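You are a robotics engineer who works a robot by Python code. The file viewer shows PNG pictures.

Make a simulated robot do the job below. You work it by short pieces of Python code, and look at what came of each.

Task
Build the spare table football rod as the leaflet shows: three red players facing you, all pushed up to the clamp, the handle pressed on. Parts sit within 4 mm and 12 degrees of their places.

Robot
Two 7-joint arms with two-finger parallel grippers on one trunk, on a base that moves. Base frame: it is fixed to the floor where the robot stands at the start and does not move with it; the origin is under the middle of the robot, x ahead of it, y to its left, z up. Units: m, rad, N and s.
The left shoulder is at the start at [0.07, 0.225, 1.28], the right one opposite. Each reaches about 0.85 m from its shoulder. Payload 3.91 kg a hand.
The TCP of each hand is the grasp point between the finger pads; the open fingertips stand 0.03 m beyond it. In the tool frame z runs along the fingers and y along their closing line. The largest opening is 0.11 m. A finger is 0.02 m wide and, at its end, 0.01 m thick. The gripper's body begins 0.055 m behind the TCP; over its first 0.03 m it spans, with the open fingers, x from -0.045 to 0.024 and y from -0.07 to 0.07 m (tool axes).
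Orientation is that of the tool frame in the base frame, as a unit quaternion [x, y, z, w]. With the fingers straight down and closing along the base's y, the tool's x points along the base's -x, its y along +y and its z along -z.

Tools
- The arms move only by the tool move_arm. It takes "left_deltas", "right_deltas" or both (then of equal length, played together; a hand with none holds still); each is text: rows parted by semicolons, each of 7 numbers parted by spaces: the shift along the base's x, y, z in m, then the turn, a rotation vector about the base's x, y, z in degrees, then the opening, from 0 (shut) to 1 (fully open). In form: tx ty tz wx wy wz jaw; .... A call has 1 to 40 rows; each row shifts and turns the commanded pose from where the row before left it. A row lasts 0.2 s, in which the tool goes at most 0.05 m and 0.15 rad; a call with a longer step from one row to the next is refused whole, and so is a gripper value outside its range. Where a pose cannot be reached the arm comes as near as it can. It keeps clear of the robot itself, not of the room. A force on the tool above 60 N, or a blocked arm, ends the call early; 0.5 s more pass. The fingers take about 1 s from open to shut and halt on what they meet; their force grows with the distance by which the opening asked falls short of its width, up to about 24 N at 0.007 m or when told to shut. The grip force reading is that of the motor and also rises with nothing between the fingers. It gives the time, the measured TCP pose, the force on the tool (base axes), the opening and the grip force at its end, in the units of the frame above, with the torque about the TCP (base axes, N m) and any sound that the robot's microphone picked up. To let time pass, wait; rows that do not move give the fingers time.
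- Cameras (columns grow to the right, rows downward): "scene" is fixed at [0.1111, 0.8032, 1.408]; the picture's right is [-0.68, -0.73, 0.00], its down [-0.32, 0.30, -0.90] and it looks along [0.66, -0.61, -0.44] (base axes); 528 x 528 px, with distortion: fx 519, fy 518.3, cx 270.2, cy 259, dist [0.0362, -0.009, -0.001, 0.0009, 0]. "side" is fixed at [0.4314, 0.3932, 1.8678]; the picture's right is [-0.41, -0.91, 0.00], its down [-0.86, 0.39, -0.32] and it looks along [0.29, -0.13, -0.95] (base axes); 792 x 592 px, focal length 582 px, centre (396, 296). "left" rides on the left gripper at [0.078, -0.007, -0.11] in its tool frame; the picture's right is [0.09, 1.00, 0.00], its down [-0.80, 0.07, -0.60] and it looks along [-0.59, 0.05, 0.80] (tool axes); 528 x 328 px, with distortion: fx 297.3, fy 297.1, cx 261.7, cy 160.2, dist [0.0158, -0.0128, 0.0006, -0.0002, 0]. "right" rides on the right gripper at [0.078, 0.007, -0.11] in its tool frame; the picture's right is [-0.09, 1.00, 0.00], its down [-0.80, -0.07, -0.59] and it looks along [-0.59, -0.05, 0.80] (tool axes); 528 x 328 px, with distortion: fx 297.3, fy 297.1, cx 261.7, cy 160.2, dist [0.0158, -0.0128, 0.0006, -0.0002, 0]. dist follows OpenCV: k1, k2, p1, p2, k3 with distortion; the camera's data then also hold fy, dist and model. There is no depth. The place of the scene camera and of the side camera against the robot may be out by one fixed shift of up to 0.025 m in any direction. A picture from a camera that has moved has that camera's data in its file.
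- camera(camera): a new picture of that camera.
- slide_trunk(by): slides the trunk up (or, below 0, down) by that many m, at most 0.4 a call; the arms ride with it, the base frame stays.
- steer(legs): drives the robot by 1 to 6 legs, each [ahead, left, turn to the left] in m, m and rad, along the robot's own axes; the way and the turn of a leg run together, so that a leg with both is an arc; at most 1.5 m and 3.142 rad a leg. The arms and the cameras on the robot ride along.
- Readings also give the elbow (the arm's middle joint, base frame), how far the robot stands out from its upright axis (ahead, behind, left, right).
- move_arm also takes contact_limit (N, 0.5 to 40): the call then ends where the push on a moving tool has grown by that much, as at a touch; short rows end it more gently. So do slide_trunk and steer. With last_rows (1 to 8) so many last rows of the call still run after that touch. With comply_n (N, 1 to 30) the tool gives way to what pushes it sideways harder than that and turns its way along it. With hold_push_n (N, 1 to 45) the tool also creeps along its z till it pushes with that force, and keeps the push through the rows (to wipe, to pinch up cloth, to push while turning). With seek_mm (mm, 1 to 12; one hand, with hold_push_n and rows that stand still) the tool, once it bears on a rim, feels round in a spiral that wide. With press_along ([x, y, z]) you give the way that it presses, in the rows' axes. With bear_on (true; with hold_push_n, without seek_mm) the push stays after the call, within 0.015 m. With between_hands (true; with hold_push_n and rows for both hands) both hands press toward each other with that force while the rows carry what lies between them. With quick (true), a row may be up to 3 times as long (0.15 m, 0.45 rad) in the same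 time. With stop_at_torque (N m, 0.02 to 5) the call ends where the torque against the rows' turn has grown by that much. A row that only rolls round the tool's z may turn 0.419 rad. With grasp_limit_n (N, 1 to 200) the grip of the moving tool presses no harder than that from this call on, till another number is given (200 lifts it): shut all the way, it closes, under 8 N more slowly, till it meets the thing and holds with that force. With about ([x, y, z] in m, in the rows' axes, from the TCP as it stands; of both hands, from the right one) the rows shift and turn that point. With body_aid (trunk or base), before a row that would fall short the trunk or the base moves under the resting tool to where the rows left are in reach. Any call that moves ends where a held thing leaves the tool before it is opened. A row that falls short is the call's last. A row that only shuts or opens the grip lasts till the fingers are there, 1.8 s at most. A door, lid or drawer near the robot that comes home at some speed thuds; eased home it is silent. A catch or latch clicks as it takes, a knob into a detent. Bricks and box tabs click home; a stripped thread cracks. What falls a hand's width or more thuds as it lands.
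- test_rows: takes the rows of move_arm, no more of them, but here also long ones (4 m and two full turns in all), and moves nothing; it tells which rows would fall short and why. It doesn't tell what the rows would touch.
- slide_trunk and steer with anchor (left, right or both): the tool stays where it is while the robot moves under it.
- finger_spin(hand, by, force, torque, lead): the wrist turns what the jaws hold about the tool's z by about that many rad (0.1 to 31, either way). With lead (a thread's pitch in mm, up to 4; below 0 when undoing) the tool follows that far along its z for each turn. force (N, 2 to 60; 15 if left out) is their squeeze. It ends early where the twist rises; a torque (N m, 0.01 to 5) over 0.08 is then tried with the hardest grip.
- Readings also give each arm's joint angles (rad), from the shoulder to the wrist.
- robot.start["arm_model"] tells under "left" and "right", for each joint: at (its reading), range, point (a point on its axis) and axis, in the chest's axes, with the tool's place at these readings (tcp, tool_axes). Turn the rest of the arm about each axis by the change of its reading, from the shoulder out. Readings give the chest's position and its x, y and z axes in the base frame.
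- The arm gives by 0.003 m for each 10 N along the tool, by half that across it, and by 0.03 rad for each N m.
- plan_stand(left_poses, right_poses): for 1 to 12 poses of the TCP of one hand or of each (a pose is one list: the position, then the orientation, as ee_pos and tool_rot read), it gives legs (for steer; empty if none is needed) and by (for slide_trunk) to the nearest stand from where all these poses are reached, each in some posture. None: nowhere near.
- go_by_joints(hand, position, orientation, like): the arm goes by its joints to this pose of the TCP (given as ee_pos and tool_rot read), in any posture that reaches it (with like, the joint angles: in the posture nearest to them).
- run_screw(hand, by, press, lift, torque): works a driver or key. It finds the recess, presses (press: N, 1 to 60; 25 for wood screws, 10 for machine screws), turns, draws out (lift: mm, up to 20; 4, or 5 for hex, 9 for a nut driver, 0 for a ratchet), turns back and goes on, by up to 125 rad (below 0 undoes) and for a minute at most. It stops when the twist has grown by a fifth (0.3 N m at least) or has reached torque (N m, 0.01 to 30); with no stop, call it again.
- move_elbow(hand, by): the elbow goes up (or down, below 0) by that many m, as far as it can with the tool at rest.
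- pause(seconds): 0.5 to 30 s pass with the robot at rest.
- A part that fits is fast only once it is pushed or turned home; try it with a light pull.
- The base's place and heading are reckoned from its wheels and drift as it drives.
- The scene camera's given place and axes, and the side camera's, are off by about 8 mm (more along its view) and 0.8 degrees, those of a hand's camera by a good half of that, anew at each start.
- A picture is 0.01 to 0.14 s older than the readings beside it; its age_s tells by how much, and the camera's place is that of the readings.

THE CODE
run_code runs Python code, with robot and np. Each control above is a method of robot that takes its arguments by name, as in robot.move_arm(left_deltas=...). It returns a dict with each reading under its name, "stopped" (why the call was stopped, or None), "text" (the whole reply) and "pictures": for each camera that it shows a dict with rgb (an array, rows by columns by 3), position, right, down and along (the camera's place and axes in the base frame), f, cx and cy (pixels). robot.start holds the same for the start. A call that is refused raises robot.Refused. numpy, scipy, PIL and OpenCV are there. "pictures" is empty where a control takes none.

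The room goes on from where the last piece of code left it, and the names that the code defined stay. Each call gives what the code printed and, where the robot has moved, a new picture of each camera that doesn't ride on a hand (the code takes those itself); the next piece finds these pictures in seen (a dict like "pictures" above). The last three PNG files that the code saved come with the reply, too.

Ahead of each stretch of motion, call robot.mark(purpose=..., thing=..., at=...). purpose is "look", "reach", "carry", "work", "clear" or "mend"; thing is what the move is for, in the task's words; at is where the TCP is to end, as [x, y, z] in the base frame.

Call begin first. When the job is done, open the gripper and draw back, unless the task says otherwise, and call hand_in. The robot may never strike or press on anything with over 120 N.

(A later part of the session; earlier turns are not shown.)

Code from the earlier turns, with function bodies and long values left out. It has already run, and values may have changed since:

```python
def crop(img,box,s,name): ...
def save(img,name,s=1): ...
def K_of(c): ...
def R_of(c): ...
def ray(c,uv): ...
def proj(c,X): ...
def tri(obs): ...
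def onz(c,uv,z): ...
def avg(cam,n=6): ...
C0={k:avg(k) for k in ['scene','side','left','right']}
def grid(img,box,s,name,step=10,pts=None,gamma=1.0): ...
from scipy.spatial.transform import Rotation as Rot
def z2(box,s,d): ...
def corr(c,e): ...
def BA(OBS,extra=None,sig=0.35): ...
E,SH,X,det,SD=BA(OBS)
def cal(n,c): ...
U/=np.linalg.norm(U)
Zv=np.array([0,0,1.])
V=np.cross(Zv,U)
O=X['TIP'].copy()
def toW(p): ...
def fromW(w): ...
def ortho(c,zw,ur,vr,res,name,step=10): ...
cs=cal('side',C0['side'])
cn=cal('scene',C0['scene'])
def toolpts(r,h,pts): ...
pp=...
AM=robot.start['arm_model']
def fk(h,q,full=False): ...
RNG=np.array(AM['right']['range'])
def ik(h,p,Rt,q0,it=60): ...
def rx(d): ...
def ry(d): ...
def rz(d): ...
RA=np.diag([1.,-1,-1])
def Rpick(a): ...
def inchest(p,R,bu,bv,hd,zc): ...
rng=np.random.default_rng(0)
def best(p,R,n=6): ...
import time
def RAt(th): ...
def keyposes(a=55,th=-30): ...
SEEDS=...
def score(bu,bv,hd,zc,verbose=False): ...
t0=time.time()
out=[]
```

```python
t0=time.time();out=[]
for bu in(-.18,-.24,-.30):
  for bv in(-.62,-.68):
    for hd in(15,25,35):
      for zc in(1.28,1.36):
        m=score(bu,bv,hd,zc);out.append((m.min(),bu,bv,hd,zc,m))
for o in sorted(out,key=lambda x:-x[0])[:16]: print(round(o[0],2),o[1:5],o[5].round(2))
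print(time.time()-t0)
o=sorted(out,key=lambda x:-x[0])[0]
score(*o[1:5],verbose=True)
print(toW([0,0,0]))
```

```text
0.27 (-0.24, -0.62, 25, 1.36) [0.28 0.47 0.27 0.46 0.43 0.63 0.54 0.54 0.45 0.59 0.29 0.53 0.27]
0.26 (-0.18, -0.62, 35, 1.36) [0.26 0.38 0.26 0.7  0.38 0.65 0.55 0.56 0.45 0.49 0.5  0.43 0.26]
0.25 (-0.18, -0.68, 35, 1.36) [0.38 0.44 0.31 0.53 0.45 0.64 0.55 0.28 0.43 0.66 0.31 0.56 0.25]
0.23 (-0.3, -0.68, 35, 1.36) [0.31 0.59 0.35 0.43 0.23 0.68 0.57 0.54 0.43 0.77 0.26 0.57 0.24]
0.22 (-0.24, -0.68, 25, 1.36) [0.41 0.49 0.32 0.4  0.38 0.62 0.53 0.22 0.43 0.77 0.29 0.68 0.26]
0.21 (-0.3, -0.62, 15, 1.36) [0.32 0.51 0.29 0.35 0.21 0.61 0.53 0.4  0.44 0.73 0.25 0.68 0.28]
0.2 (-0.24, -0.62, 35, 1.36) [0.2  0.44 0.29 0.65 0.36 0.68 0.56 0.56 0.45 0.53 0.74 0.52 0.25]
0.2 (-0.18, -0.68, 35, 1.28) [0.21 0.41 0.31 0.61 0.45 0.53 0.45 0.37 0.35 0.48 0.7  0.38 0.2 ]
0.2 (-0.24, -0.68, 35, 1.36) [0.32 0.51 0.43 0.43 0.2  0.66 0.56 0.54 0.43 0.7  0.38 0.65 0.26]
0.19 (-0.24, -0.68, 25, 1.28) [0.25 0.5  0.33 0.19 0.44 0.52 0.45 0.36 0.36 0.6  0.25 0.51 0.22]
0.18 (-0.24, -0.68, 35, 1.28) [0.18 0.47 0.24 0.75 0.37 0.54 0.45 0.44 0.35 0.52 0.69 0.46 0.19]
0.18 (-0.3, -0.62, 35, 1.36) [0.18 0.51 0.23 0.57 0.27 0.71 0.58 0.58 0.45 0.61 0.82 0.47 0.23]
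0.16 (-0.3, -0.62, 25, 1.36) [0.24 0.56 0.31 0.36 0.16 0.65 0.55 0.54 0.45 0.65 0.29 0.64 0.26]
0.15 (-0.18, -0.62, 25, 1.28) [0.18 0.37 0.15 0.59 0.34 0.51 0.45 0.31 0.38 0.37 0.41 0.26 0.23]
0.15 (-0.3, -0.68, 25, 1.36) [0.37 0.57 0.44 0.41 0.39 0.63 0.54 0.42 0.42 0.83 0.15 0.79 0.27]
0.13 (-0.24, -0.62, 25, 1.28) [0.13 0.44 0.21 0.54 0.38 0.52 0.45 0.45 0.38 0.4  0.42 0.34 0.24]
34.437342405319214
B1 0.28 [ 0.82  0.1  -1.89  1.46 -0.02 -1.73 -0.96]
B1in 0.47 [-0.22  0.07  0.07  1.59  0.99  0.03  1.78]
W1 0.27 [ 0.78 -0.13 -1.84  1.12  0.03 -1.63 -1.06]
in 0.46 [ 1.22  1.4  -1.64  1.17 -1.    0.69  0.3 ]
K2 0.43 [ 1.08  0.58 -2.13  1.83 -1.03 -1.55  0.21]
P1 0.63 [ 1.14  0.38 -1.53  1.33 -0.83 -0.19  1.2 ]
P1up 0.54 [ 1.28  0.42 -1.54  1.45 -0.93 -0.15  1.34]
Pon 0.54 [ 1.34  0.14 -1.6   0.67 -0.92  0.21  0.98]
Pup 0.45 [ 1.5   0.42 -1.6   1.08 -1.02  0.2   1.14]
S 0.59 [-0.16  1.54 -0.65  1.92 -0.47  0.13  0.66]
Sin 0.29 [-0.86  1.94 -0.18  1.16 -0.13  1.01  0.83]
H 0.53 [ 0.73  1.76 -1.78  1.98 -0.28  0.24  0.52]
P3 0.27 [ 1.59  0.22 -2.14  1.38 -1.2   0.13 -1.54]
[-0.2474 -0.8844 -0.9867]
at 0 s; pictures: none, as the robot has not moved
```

```python
def RW(): return np.array([U,V,Zv]).T
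def fmt(rows): return '; '.join(' '.join('%.5f'%x for x in r) for r in rows)
def virt(p,R,st):
    pc,Rc=inchest(np.array(p),R,*st); return pc+np.array([.0044,.0018,1.28]),Rc
def testseq(seq,st):
    p=np.array(robot.start['right_ee_pos']);R=Rot.from_quat(robot.start['right_tool_rot']).as_matrix();rows=[]
    for n,pw,Rw in seq:
        p2,R2=virt(pw,Rw,st);rows.append(np.r_[p2-p,np.degrees(Rot.from_matrix(R2@R.T).as_rotvec()),1]);p,R=p2,R2
    print([(i+1,s[0]) for i,s in enumerate(seq)])
    r=robot.test_rows(right_deltas=fmt(rows));print(r['text']);return r
a=55;Rp=Rpick(a);Ri=RAt(-(90-a));Rb=ry(-90)@Rp;Rq=RAt(-30)
st=(-.24,-.66,28,1.33)
seq=[('mid',(-.45,-.27,.15),rx(20)@RA),('B1up',(-.442,-.28,-.0),Rp),('B1',(-.442,-.25,-.09),Rp),('B1up',(-.442,-.25,-.04),Rp),('via',(-.1,-.25,0),ry(-45)@Rp),('B1in',(.04,-.015,0),Rb),('B1on',(-.03,-.015,0),Rb),('back',(-.06,-.1,0.02),Rb),('W1up',(-.513,-.28,-.03),Rp),('W1',(-.513,-.25,-.1),Rp),('W1up',(-.513,-.25,-.03),Rp),('in',(.06,0,.01),Ri),('on',(-.02,0,.01),Ri)]
r=testseq(seq,st);print(r.keys())
```

```text
[(1, 'mid'), (2, 'B1up'), (3, 'B1'), (4, 'B1up'), (5, 'via'), (6, 'B1in'), (7, 'B1on'), (8, 'back'), (9, 'W1up'), (10, 'W1'), (11, 'W1up'), (12, 'in'), (13, 'on')]
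right hand would fall short: row 2, 3, 4, 5, 6, 7, 8, 9, 10, 11, 12 (row 2: the arm would meet the robot's body; short by 0.106 m and 1.152 rad; another posture of the arm reaches the last pose; with body_aid the robot looks for a place from which the rows are in reach)
dict_keys(['stopped', 'text', 'right hand would fall short', 'pictures'])
at 0 s; pictures: scene, side
```

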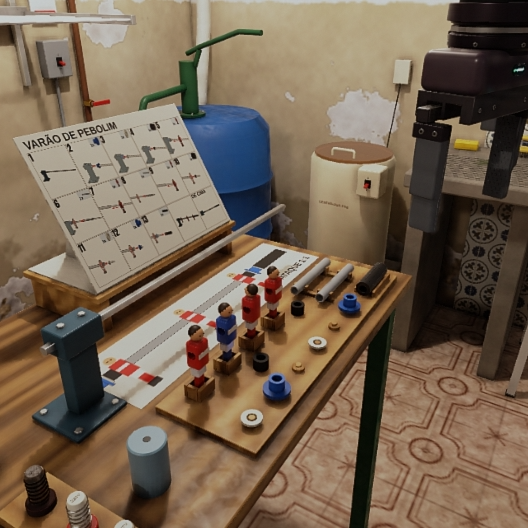

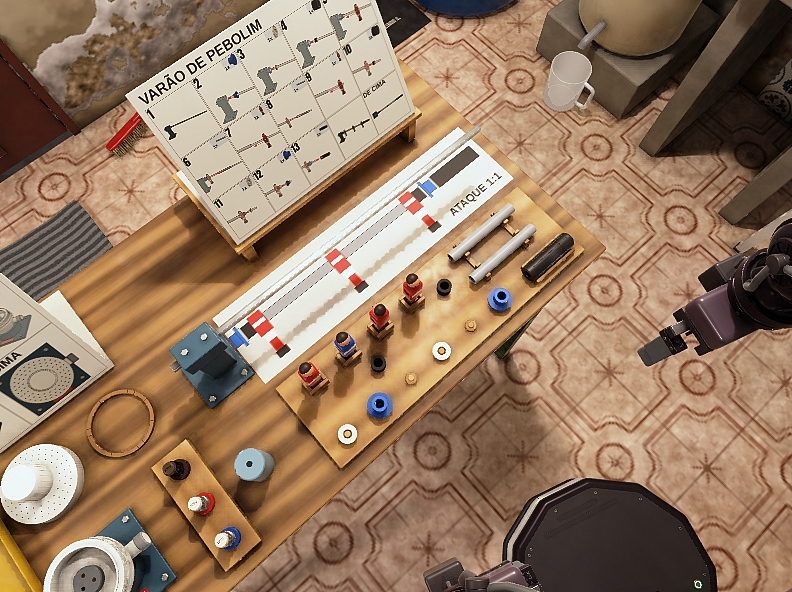

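```python
def testseq(seq,st,verbose=False):
    p=np.array(robot.start['right_ee_pos']);R=Rot.from_quat(robot.start['right_tool_rot']).as_matrix();rows=[]
    for n,pw,Rw in seq:
        p2,R2=virt(pw,Rw,st);rows.append(np.r_[p2-p,np.degrees(Rot.from_matrix(R2@R.T).as_rotvec()),1]);p,R=p2,R2
    r=robot.test_rows(right_deltas=fmt(rows))
    return r['text'][:150]
def Rpk(a,ph): return rz(ph)@Rpick(a)
t0=time.time()
for st in [(-.24,-.66,28,1.33),(-.24,-.72,28,1.33)]:
  for a in (35,45,55):
    for ph in (0,30,60):
        Rp=Rpk(a,ph)
        seq=[('mid',(-.45,-.27,.15),rx(10)@RA),('B1up',(-.442,-.26,-.0),Rp),('B1',(-.442,-.25,-.09),Rp),('W1',(-.513,-.25,-.1),Rp),('W2',(-.3,-.25,-.1),Rp)]
        print(st,a,ph,testseq(seq,st))
print(time.time()-t0)
```

```text
(-0.24, -0.66, 28, 1.33) 35 0 every row is in reach
(-0.24, -0.66, 28, 1.33) 35 30 every row is in reach
(-0.24, -0.66, 28, 1.33) 35 60 every row is in reach
(-0.24, -0.66, 28, 1.33) 45 0 right hand would fall short: row 2, 4 (row 2: the arm would meet the robot's body; short by 0.044 m and 0.489 rad; another posture of the arm reaches 
(-0.24, -0.66, 28, 1.33) 45 30 every row is in reach
(-0.24, -0.66, 28, 1.33) 45 60 every row is in reach
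(-0.24, -0.66, 28, 1.33) 55 0 right hand would fall short: row 2, 3, 4, 5 (row 2: the arm would meet the robot's body; short by 0.062 m and 0.716 rad; another posture of the arm re
(-0.24, -0.66, 28, 1.33) 55 30 right hand would fall short: row 5 (row 5: joint 3 at its end (1 is at the shoulder); short by 0.033 m and 0.0 rad; another posture of the arm reaches
(-0.24, -0.66, 28, 1.33) 55 60 every row is in reach
(-0.24, -0.72, 28, 1.33) 35 0 every row is in reach
(-0.24, -0.72, 28, 1.33) 35 30 every row is in reach
(-0.24, -0.72, 28, 1.33) 35 60 every row is in reach
(-0.24, -0.72, 28, 1.33) 45 0 every row is in reach
(-0.24, -0.72, 28, 1.33) 45 30 every row is in reach
(-0.24, -0.72, 28, 1.33) 45 60 every row is in reach
(-0.24, -0.72, 28, 1.33) 55 0 right hand would fall short: row 4 (row 4: the arm would meet the robot's body; short by 0.009 m and 0.0 rad; another posture of the arm reaches the l
(-0.24, -0.72, 28, 1.33) 55 30 every row is in reach
(-0.24, -0.72, 28, 1.33) 55 60 every row is in reach
6.26681923866272
at 0 s; pictures: scene, side
```

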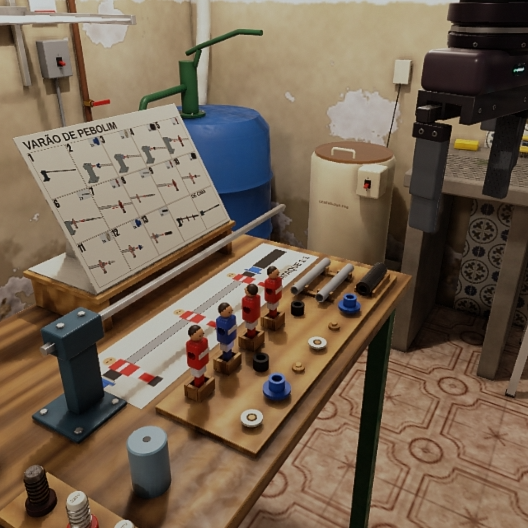

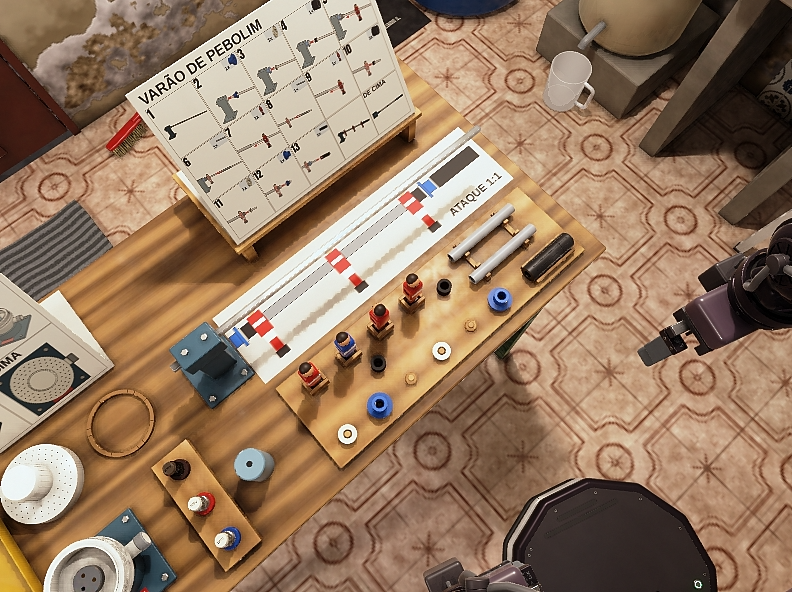

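```python
def Rins(a,roll): return rx(-roll)@ry(90)@Rpick(a)
print(Rins(45,90),RAt(-45))
def seqs():
    mid=('mid',(-.45,-.27,.15),rx(10)@RA)
    Rp=Rpk(55,30);Rb=ry(-90)@Rp;Rw=Rpk(45,25);Ri=Rins(45,30);Rq=RAt(-30);R3=rz(180)@RAt(-10)
    S={}
    S['B1']=[mid,('',(-.43,-.28,0),Rp),('',(-.435,-.25,-.09),Rp),('',(-.435,-.25,-.04),Rp),('',(-.1,-.25,0),ry(-45)@Rp),('',(.05,-.015,0),Rb),('',(-.03,-.015,0),Rb),('',(-.06,-.1,.03),Rb),('',(-.5,-.28,-.03),Rw),('',(-.51,-.25,-.1),Rw),('',(-.51,-.25,-.03),Rw),('',(.07,-.01,.01),Ri),('',(-.02,-.01,.01),Ri)]
    S['K']=[mid,('',(-.39,-.2,-.03),Rw),('',(-.39,-.2,-.1),Rw),('',(-.39,-.22,-.03),Rw),('',(.07,-.01,.01),Ri),('',(-.02,-.01,.01),Ri),('',(.03,-.06,.03),Ri),('',(-.22,-.135,.06),Rq),('',(-.26,-.135,-.035),Rq),('',(-.26,-.135,.02),Rq),('',(.06,0,.01),Rq),('',(-.505,0,.01),Rq),('',(-.46,0,.1),Rq),('',(-.05,-.125,0),Rq),('',(-.07,-.125,-.085),Rq),('',(.12,0,.02),Rq),('',(-.06,0,.02),Rq)]
    S['P3']=[('',(-.1,-.1,.1),Rq),('',(.12,0,.02),Rq),('',(-.06,0,.02),Rq),('',(-.02,0,.1),Rq),('',(-.2,-.135,.1),rz(90)@RAt(-15)),('',(-.35,-.135,.07),R3),('',(-.344,-.135,-.035),R3),('',(-.344,-.135,.02),R3),('',(-.15,-.135,.05),rz(90)@RAt(-15)),('',(.05,0,.01),RAt(-10)),('',(-.32,0,.01),RAt(-10))]
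    S['P1']=[('',(-.1,-.1,.1),Rq),('',(.12,0,.02),Rq),('',(-.06,0,.02),Rq),('',(-.02,0,.1),Rq),('',(-.45,-.135,.08),Rq),('',(-.495,-.135,-.035),Rq),('',(-.495,-.135,.1),Rq),('',(.06,0,.01),Rq),('',(-.14,0,.01),Rq),('',(-.1,0,.1),Rq),('',(-.2,-.2,0),Rw),('',(-.21,-.17,-.1),Rw),('',(.07,-.01,.01),Ri),('',(-.1,-.01,.01),Ri),('',(-.05,-.06,.03),Ri),('',(-.157,-.25,-.09),Rpk(45,10)),('',(.07,-.01,.01),Ri)]
    S['H']=[mid,('',(-.157,-.25,-.09),Rpk(45,10)),('',(.07,-.01,.01),Ri),('',(-.08,-.01,.01),Ri),('',(-.03,-.06,.04),Ri),('',(.03,-.238,0),Rq),('',(0,-.238,-.08),Rq),('',(.11,0,.02),Rq),('',(0,0,.02),Rq)]
    return S
for st in [(-.24,-.66,28,1.33),(-.24,-.69,30,1.33),(-.2,-.68,33,1.33),(-.22,-.68,30,1.28)]:
    print(st)
    for k,s in seqs().items():
        try: print('  ',k,testseq(s,st))
        except robot.Refused as e: print('  ',k,'refused',e)
```

```text
[[ 0.7071  0.     -0.7071]
 [ 0.     -1.      0.    ]
 [-0.7071 -0.     -0.7071]] [[ 0.7071  0.     -0.7071]
 [ 0.     -1.      0.    ]
 [-0.7071  0.     -0.7071]]
(-0.24, -0.66, 28, 1.33)
   B1 right hand would fall short: row 5, 6, 8, 9 (row 5: joint 3, 5 at its end (1 is at the shoulder); short by 0.147 m and 0.332 rad; another posture of t
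   K every row is in reach
   P3 every row is in reach
   P1 refused row 17 goes too far
   H right hand would fall short: row 2, 3, 4, 5, 6, 7, 8 (row 2: joint 3, 5 at its end (1 is at the shoulder); short by 0.048 m and 0.227 rad; another pos
(-0.24, -0.69, 30, 1.33)
   B1 right hand would fall short: row 5, 6, 8, 9 (row 5: joint 3, 5 at its end (1 is at the shoulder); short by 0.121 m and 0.279 rad; another posture of t
   K every row is in reach
   P3 every row is in reach
   P1 refused row 17 goes too far
   H right hand would fall short: row 2, 3, 4, 5, 6 (row 2: joint 3 at its end (1 is at the shoulder); short by 0.03 m and 0.14 rad; another posture of the
(-0.2, -0.68, 33, 1.33)
   B1 right hand would fall short: row 5, 6, 7, 8, 9 (row 5: joint 3, 5 at its end (1 is at the shoulder); short by 0.116 m and 0.279 rad; another posture o
   K every row is in reach
   P3 every row is in reach
   P1 refused row 17 goes too far
   H right hand would fall short: row 3, 4, 5, 6, 7, 8, 9 (row 3: joint 3 at its end (1 is at the shoulder); short by 0.346 m and 1.693 rad; another postur
(-0.22, -0.68, 30, 1.28)
   B1 right hand would fall short: row 5, 6, 7, 8, 9 (row 5: joint 3, 4, 5 at its end (1 is at the shoulder); short by 0.083 m and 0.175 rad; another postur
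   K every row is in reach
   P3 every row is in reach
   P1 refused row 17 goes too far
   H right hand would fall short: row 3, 4, 5, 6, 7, 8 (row 3: joint 3 at its end (1 is at the shoulder); short by 0.345 m and 1.693 rad; another posture o
at 0 s; pictures: scene, side
```

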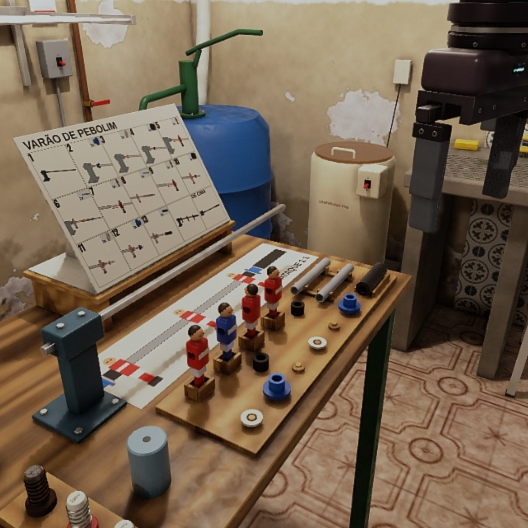

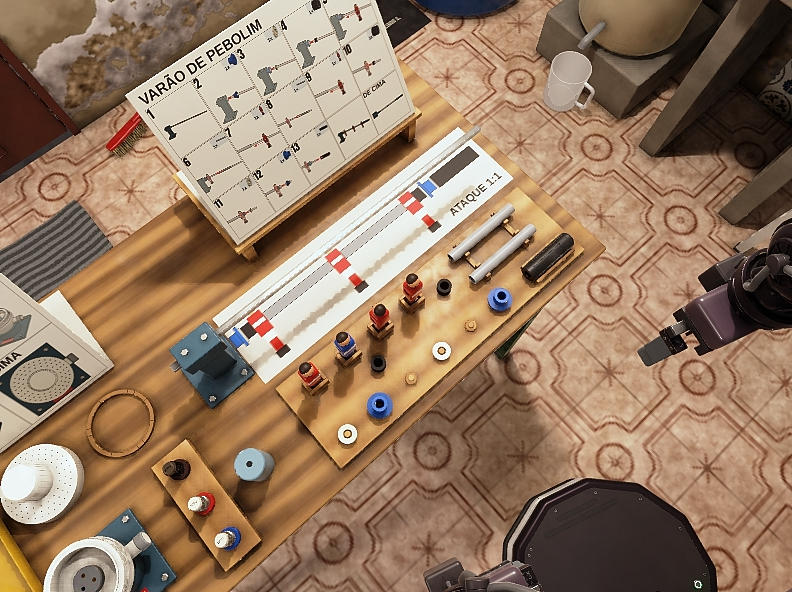

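```python
st=(-.24,-.68,28,1.33)
mid=('mid',(-.45,-.27,.15),rx(10)@RA)
def Rb_(a,roll): return rx(-roll)@ry(-90)@Rpick(a)
for a in (55,65):
  for roll in (0,30,60,90):
    pc,Rc=inchest(np.array([.03,0,0]),Rb_(a,roll),*st)
    b=best(pc,Rc,14);s=''
    seen_=[]
    for m,q in b:
        if all(np.abs(q-x).max()>.9 for x in seen_): seen_.append(q);s+=' | %.2f %s'%(m,q.round(1))
    print(a,roll,s)
    for ph in (30,55):
        Rp=Rpk(a,ph);Rb=Rb_(a,roll)
        for nm,via in (('direct',[]),('late',[('',(-.02,-.12,0.02),Rp)])):
            seq=[mid,('',(-.43,-.28,0),Rp),('',(-.435,-.25,-.09),Rp),('',(-.435,-.25,-.0),Rp)]+via+[('',(.05,-.015,0),Rb),('',(-.03,-.015,0),Rb)]
            print('    ',ph,nm,testseq(seq,st)[:110])
```

```text
55 0  | 0.49 [-0.   0.1  0.2  1.5  0.9 -0.   1.7] | 0.33 [ 1.2  1.  -2.1  1.5 -1.  -1.7 -1.4] | 0.07 [ 1.4  1.1 -2.5  1.6  0.  -1.7 -2.1]
     30 direct right hand would fall short: row 5, 6 (row 5: joint 3, 5 at its end (1 is at the shoulder); short by 0.331 m a
     30 late right hand would fall short: row 5, 6, 7 (row 5: joint 3 at its end (1 is at the shoulder); short by 0.322 m a
     55 direct every row is in reach
     55 late right hand would fall short: row 6, 7 (row 6: joint 3, 7 at its end (1 is at the shoulder); short by 0.018 m a
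55 30  | 0.63 [ 1.   1.3 -1.6  1.7 -0.8 -1.3 -2.1] | 0.50 [ 0.   0.1  0.2  1.7  1.  -0.6  1.2] | 0.43 [ 0.1  1.  -0.6  1.6  1.  -1.3  2.2]
     30 direct every row is in reach
     30 late right hand would fall short: row 5 (row 5: joint 3 at its end (1 is at the shoulder); short by 0.322 m and 0.0
     55 direct every row is in reach
     55 late every row is in reach
55 60  | 0.44 [ 0.2  0.8 -0.3  1.5  1.  -1.6  1.4] | 0.44 [ 0.   0.8  0.   1.6 -0.3 -1.6  2.5] | 0.23 [ 0.5 -0.2  0.6  1.5  1.2 -0.5  0.2] | 0.08 [ 1.4  1.1 -1.8  1.5 -1.4 -0.8 -2.1]
     30 direct every row is in reach
     30 late right hand would fall short: row 5 (row 5: joint 3 at its end (1 is at the shoulder); short by 0.322 m and 0.0
     55 direct every row is in reach
     55 late every row is in reach
55 90  | 0.27 [ 1.5 -0.1  1.9  1.2  0.8  0.5 -0.8] | 0.12 [ 0.3  0.6 -0.   1.3 -0.  -1.9  1.8]
     30 direct every row is in reach
     30 late right hand would fall short: row 5 (row 5: joint 3 at its end (1 is at the shoulder); short by 0.322 m and 0.0
     55 direct every row is in reach
     55 late every row is in reach
65 0  | 0.65 [-0.2  0.3  0.1  1.6  0.8 -0.1  1.9]
     30 direct right hand would fall short: row 2, 3, 4, 5, 6 (row 2: the arm would meet the robot's body; short by 0.045 m a
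     30 late right hand would fall short: row 2, 3, 4, 5, 6 (row 2: the arm would meet the robot's body; short by 0.045 m a
     55 direct right hand would fall short: row 2, 3, 4, 5 (row 2: joint 3 at its end (1 is at the shoulder); short by 0.015 
     55 late right hand would fall short: row 2, 3, 4, 5, 6 (row 2: joint 3 at its end (1 is at the shoulder); short by 0.0
65 30  | 0.74 [-0.2  0.8 -0.1  1.8  0.7 -1.   2.1] | 0.36 [ 1.1  1.4 -1.8  1.8 -0.2 -1.2 -2.6] | 0.34 [ 0.  -0.1  0.5  1.8  0.6 -0.6  1.1] | 0.01 [ 1.4 -0.4  2.2  1.8 -0.3 -0.4 -0.2]
     30 direct right hand would fall short: row 2, 3, 4 (row 2: the arm would meet the robot's body; short by 0.045 m and 0.6
     30 late right hand would fall short: row 2, 3, 4, 5, 6, 7 (row 2: the arm would meet the robot's body; short by 0.045 
     55 direct right hand would fall short: row 2, 3, 4, 5 (row 2: joint 3 at its end (1 is at the shoulder); short by 0.015 
     55 late right hand would fall short: row 2, 3, 4, 5, 6, 7 (row 2: joint 3 at its end (1 is at the shoulder); short by 
65 60  | 0.56 [ 0.   0.5  0.1  1.7  0.7 -1.4  1.4] | 0.22 [ 0.6 -0.2  0.8  1.6  1.2 -0.7  0.1] | 0.22 [ 0.8  1.3 -1.1  1.6 -1.2 -0.8 -2.4] | 0.15 [ 1.7 -0.3  2.2  1.7  0.3 -0.1 -0.8]
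     30 direct right hand would fall short: row 2, 3, 4 (row 2: the arm would meet the robot's body; short by 0.045 m and 0.6
     30 late right hand would fall short: row 2, 3, 4, 5, 6, 7 (row 2: the arm would meet the robot's body; short by 0.045 
     55 direct right hand would fall short: row 2, 3, 4, 5 (row 2: joint 3 at its end (1 is at the shoulder); short by 0.015 
     55 late right hand would fall short: row 2, 3, 4, 5, 6, 7 (row 2: joint 3 at its end (1 is at the shoulder); short by 
65 90  | 0.33 [ 1.5 -0.1  1.9  1.2  1.   0.4 -0.8] | 0.13 [ 0.3  0.5  0.2  1.4 -0.2 -1.9  1.8] | 0.05 [ 1.7  0.9 -2.1  1.1 -1.4 -0.1 -2.5]
     30 direct right hand would fall short: row 2, 3, 4 (row 2: the arm would meet the robot's body; short by 0.045 m and 0.6
     30 late right hand would fall short: row 2, 3, 4, 5, 6, 7 (row 2: the arm would meet the robot's body; short by 0.045 
     55 direct right hand would fall short: row 2, 3, 4, 5 (row 2: joint 3 at its end (1 is at the shoulder); short by 0.015 
     55 late right hand would fall short: row 2, 3, 4, 5, 6, 7 (row 2: joint 3 at its end (1 is at the shoulder); short by
at 0 s; pictures: scene, side
```

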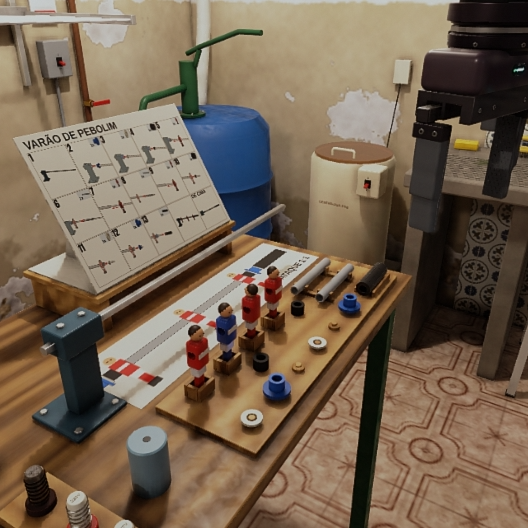

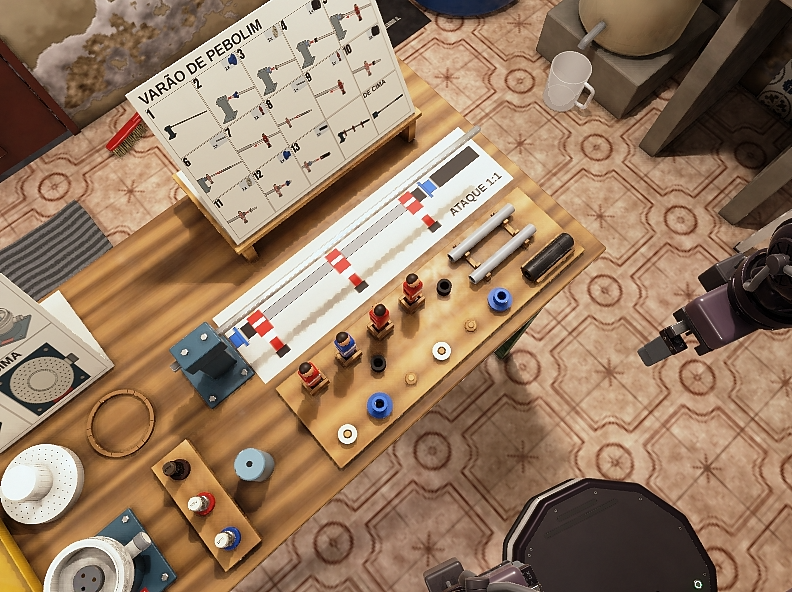

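```python
def seqs():
    mid=('mid',(-.43,-.27,.15),rx(10)@rz(20)@RA)
    Rp=Rpk(55,45);Rb=Rb_(55,35);Rw=Rpk(45,35);Ri=Rins(45,30);Rq=RAt(-30);R3=rz(180)@RAt(-10)
    S={}
    S['B1']=[mid,('',(-.42,-.27,-.02),Rp),('',(-.43,-.25,-.085),Rp),('',(-.43,-.25,-.03),Rp),('',(.04,-.06,0.01),Rb),('',(.04,-.015,0.01),Rb),('',(-.03,-.015,0.01),Rb),('',(-.06,-.08,.05),Rb),('',(-.5,-.26,-.03),Rw),('',(-.505,-.25,-.1),Rw),('',(-.505,-.25,-.04),Rw),('',(.07,-.01,.01),Ri),('',(-.02,-.01,.01),Ri)]
    S['K']=[mid,('',(-.39,-.2,-.03),Rw),('',(-.39,-.2,-.1),Rw),('',(-.39,-.22,-.03),Rw),('',(.07,-.01,.01),Ri),('',(-.02,-.01,.01),Ri),('',(.03,-.06,.03),Ri),('',(-.22,-.135,.06),Rq),('',(-.26,-.135,-.035),Rq),('',(-.26,-.135,.02),Rq),('',(.06,0,.01),Rq),('',(-.505,0,.01),Rq),('',(-.46,0,.1),Rq),('',(-.05,-.125,0),Rq),('',(-.07,-.125,-.085),Rq),('',(.12,0,.02),Rq),('',(-.06,0,.02),Rq)]
    S['P3']=[('',(-.1,-.1,.1),Rq),('',(.12,0,.02),Rq),('',(-.06,0,.02),Rq),('',(-.02,0,.1),Rq),('',(-.2,-.135,.1),rz(90)@RAt(-15)),('',(-.35,-.135,.07),R3),('',(-.344,-.135,-.035),R3),('',(-.344,-.135,.02),R3),('',(-.15,-.135,.05),rz(90)@RAt(-15)),('',(.05,0,.01),RAt(-10)),('',(-.32,0,.01),RAt(-10))]
    S['P1']=[('',(-.45,-.135,.08),Rq),('',(-.495,-.135,-.035),Rq),('',(-.495,-.135,.1),Rq),('',(.06,0,.01),Rq),('',(-.14,0,.01),Rq),('',(-.1,0,.1),Rq),('',(-.2,-.2,0),Rw),('',(-.21,-.17,-.1),Rw),('',(.07,-.01,.01),Ri),('',(-.1,-.01,.01),Ri),('',(-.05,-.06,.03),Ri),('',(-.3,-.25,-.1),Rw),('',(.07,-.01,.01),Ri)]
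    S['H']=[mid,('',(.07,-.01,.01),Ri),('',(-.157,-.25,-.09),Rpk(45,45)),('',(.07,-.01,.01),Ri),('',(-.08,-.01,.01),Ri),('',(-.03,-.06,.04),Ri),('',(.03,-.238,0),Rq),('',(0,-.238,-.08),Rq),('',(.11,0,.02),Rq),('',(0,0,.02),Rq)]
    return S
for st in [(-.24,-.67,28,1.33),(-.24,-.67,28,1.28),(-.22,-.68,28,1.28),(-.26,-.68,25,1.28)]:
    print(st)
    for k,s in seqs().items():
        try: print('  ',k,testseq(s,st))
        except robot.Refused as e: print('  ',k,'refused',e)
```

```text
(-0.24, -0.67, 28, 1.33)
   B1 right hand would fall short: row 8, 9 (row 8: joint 3, 5 at its end (1 is at the shoulder); short by 0.063 m and 0.0 rad; another posture of the arm r
   K every row is in reach
   P3 every row is in reach
   P1 every row is in reach
   H right hand would fall short: row 3, 4, 5 (row 3: joint 2, 3 at its end (1 is at the shoulder); short by 0.12 m and 0.663 rad; another posture of the a
(-0.24, -0.67, 28, 1.28)
   B1 right hand would fall short: row 5, 7, 8, 9 (row 5: joint 3, 5 at its end (1 is at the shoulder); short by 0.078 m and 0.244 rad; another posture of t
   K every row is in reach
   P3 every row is in reach
   P1 every row is in reach
   H every row is in reach
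(-0.22, -0.68, 28, 1.28)
   B1 right hand would fall short: row 5, 8, 9 (row 5: joint 3, 5 at its end (1 is at the shoulder); short by 0.068 m and 0.209 rad; another posture of the 
   K every row is in reach
   P3 every row is in reach
   P1 every row is in reach
   H every row is in reach
(-0.26, -0.68, 25, 1.28)
   B1 right hand would fall short: row 8, 9 (row 8: joint 3, 5 at its end (1 is at the shoulder); short by 0.062 m and 0.0 rad; another posture of the arm r
   K every row is in reach
   P3 every row is in reach
   P1 every row is in reach
   H every row is in reach
at 0 s; pictures: scene, side
```

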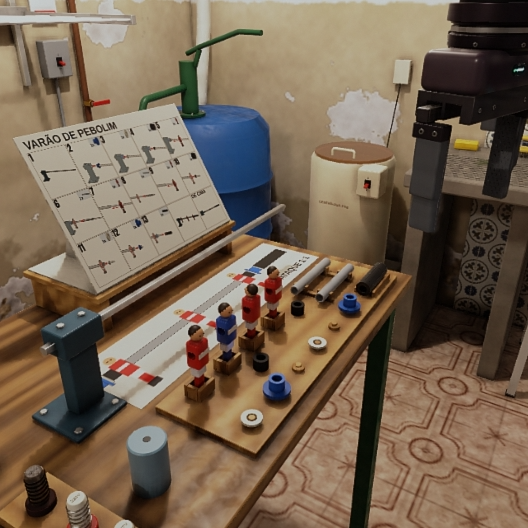

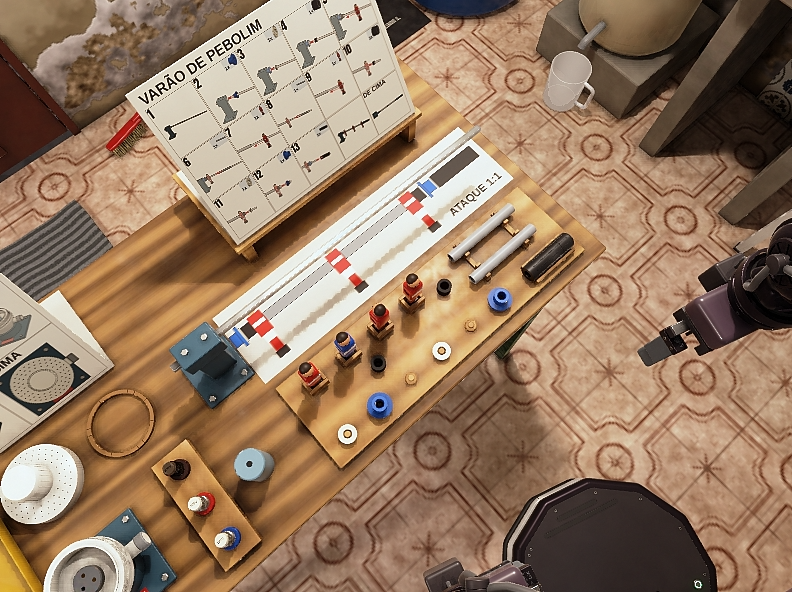

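```python
robot.mark(purpose='reach',thing='first bearing',at=[0.492,0.397,1.278])
r=robot.steer(legs=[[0.209,0.0,0.728]])
print(r['text'])
last=r
C1={k:avg(k,3) for k in ['right','left']}
save(C1['right']['rgb'],'a.png',2.5)
print({a:b for a,b in C1['right'].items() if a!='rgb'})
```

```text
clock: 3.0
left_ee_pos: [0.1603, 0.5822, 1.273]
left_tool_rot: [-0.36, 0.933, -0.002, 0.0]
left_wrist_force: [0.4, -0.1, 0.0]
left_torque: [0.01, 0.01, 0.0]
left_finger_gap: 0.1099
left_grip_force: 0.2
left_joint angles: [0.335, 2.48, -0.007, 2.058, -1.464, 0.946, 1.944]
left_elbow: [-0.0734, 0.3843, 1.5115]
right_ee_pos: [0.4934, 0.4054, 1.2793]
right_tool_rot: [-0.36, 0.933, -0.001, -0.001]
right_wrist_force: [-0.2, 0.5, 0.1]
right_torque: [-0.03, 0.01, 0.02]
right_finger_gap: 0.11
right_grip_force: 0.1
right_joint angles: [2.491, -0.028, -1.936, 1.354, -1.463, 0.974, 2.829]
right_elbow: [0.5162, 0.1028, 1.5136]
trunk travel left (down, up): [-0.775, 0.165]
robot x, y, heading: [0.1948, 0.073, 0.736]
stands out: [0.493, 0.265, 0.487, 0.283]
chest position: [0.1969, 0.0807, 1.2797]
chest axes: [[0.741, 0.6715, -0.004], [-0.6715, 0.741, -0.0015], [0.0019, 0.0038, 1.0]]
{'position': array([0.4299, 0.3568, 1.388 ]), 'right': array([-0.6038,  0.7971,  0.0002]), 'down': array([0.6434, 0.4872, 0.5905]), 'along': array([ 0.4706,  0.3567, -0.807 ]), 'f': 297.3, 'cx': 261.7, 'cy': 160.2, 'fy': 297.1, 'dist': array([ 0.0158, -0.0128,  0.0006, -0.0002,  0.    ]), 'model': 'radial', 'age_s': 0.024}
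at 3 s; pictures: scene, side, a.png
```

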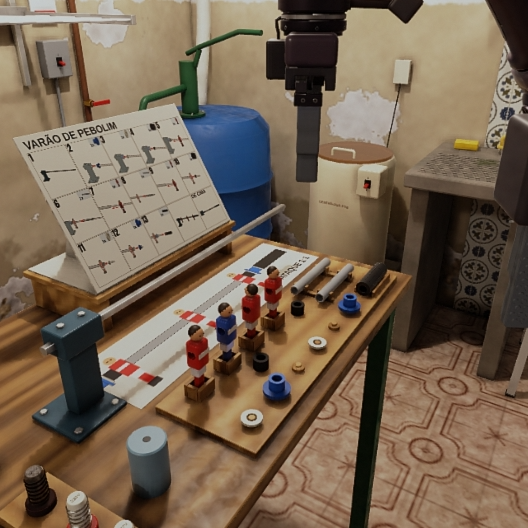

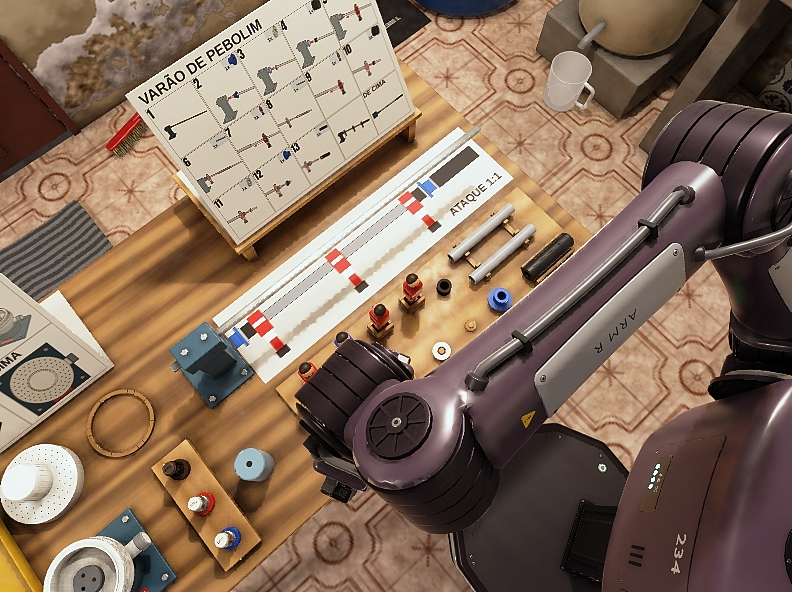

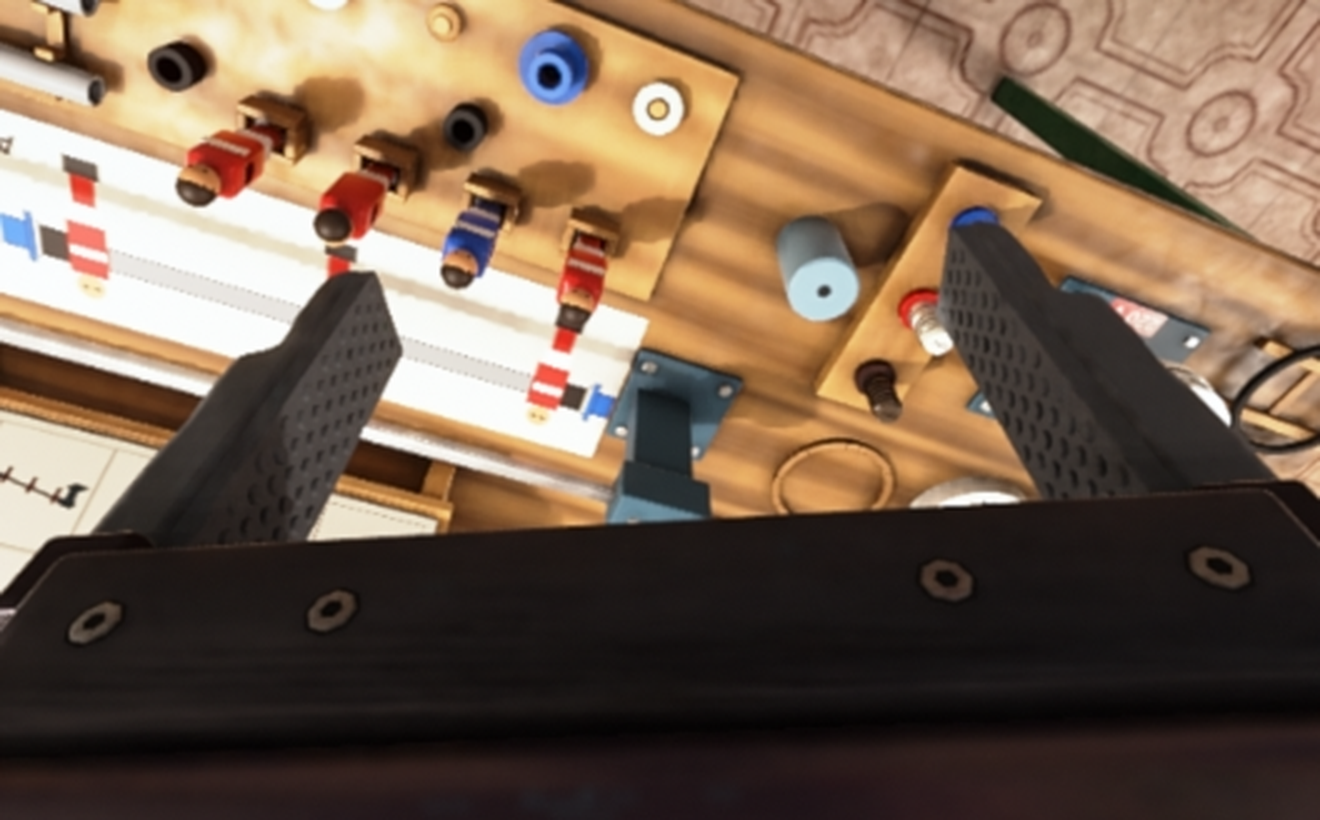

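```python
C1['scene']=avg('scene',3)
c=cal('right',C1['right'])
grid(C1['right']['rgb'],(20,0,200,130),8,'a.png',pts=proj(c,list(X.values())),gamma=.8)
grid(C1['right']['rgb'],(190,0,410,200),7,'b.png',pts=proj(c,list(X.values())),gamma=.8)
pp=[[0,0,0],[.01,.055,.03],[-.01,.055,.03],[.01,-.055,.03],[-.01,-.055,.03],[.078,0.007,-.11]]+[[x,y,z] for x in(-.045,.024) for y in(-.07,.07) for z in(-.055,-.085)]
grid(C1['scene']['rgb'],(250,0,440,195),6,'c.png',gamma=.5,pts=proj(cn,toolpts(last,'right',pp)))
```

```text
at 3 s; pictures: a.png, b.png, c.png
```

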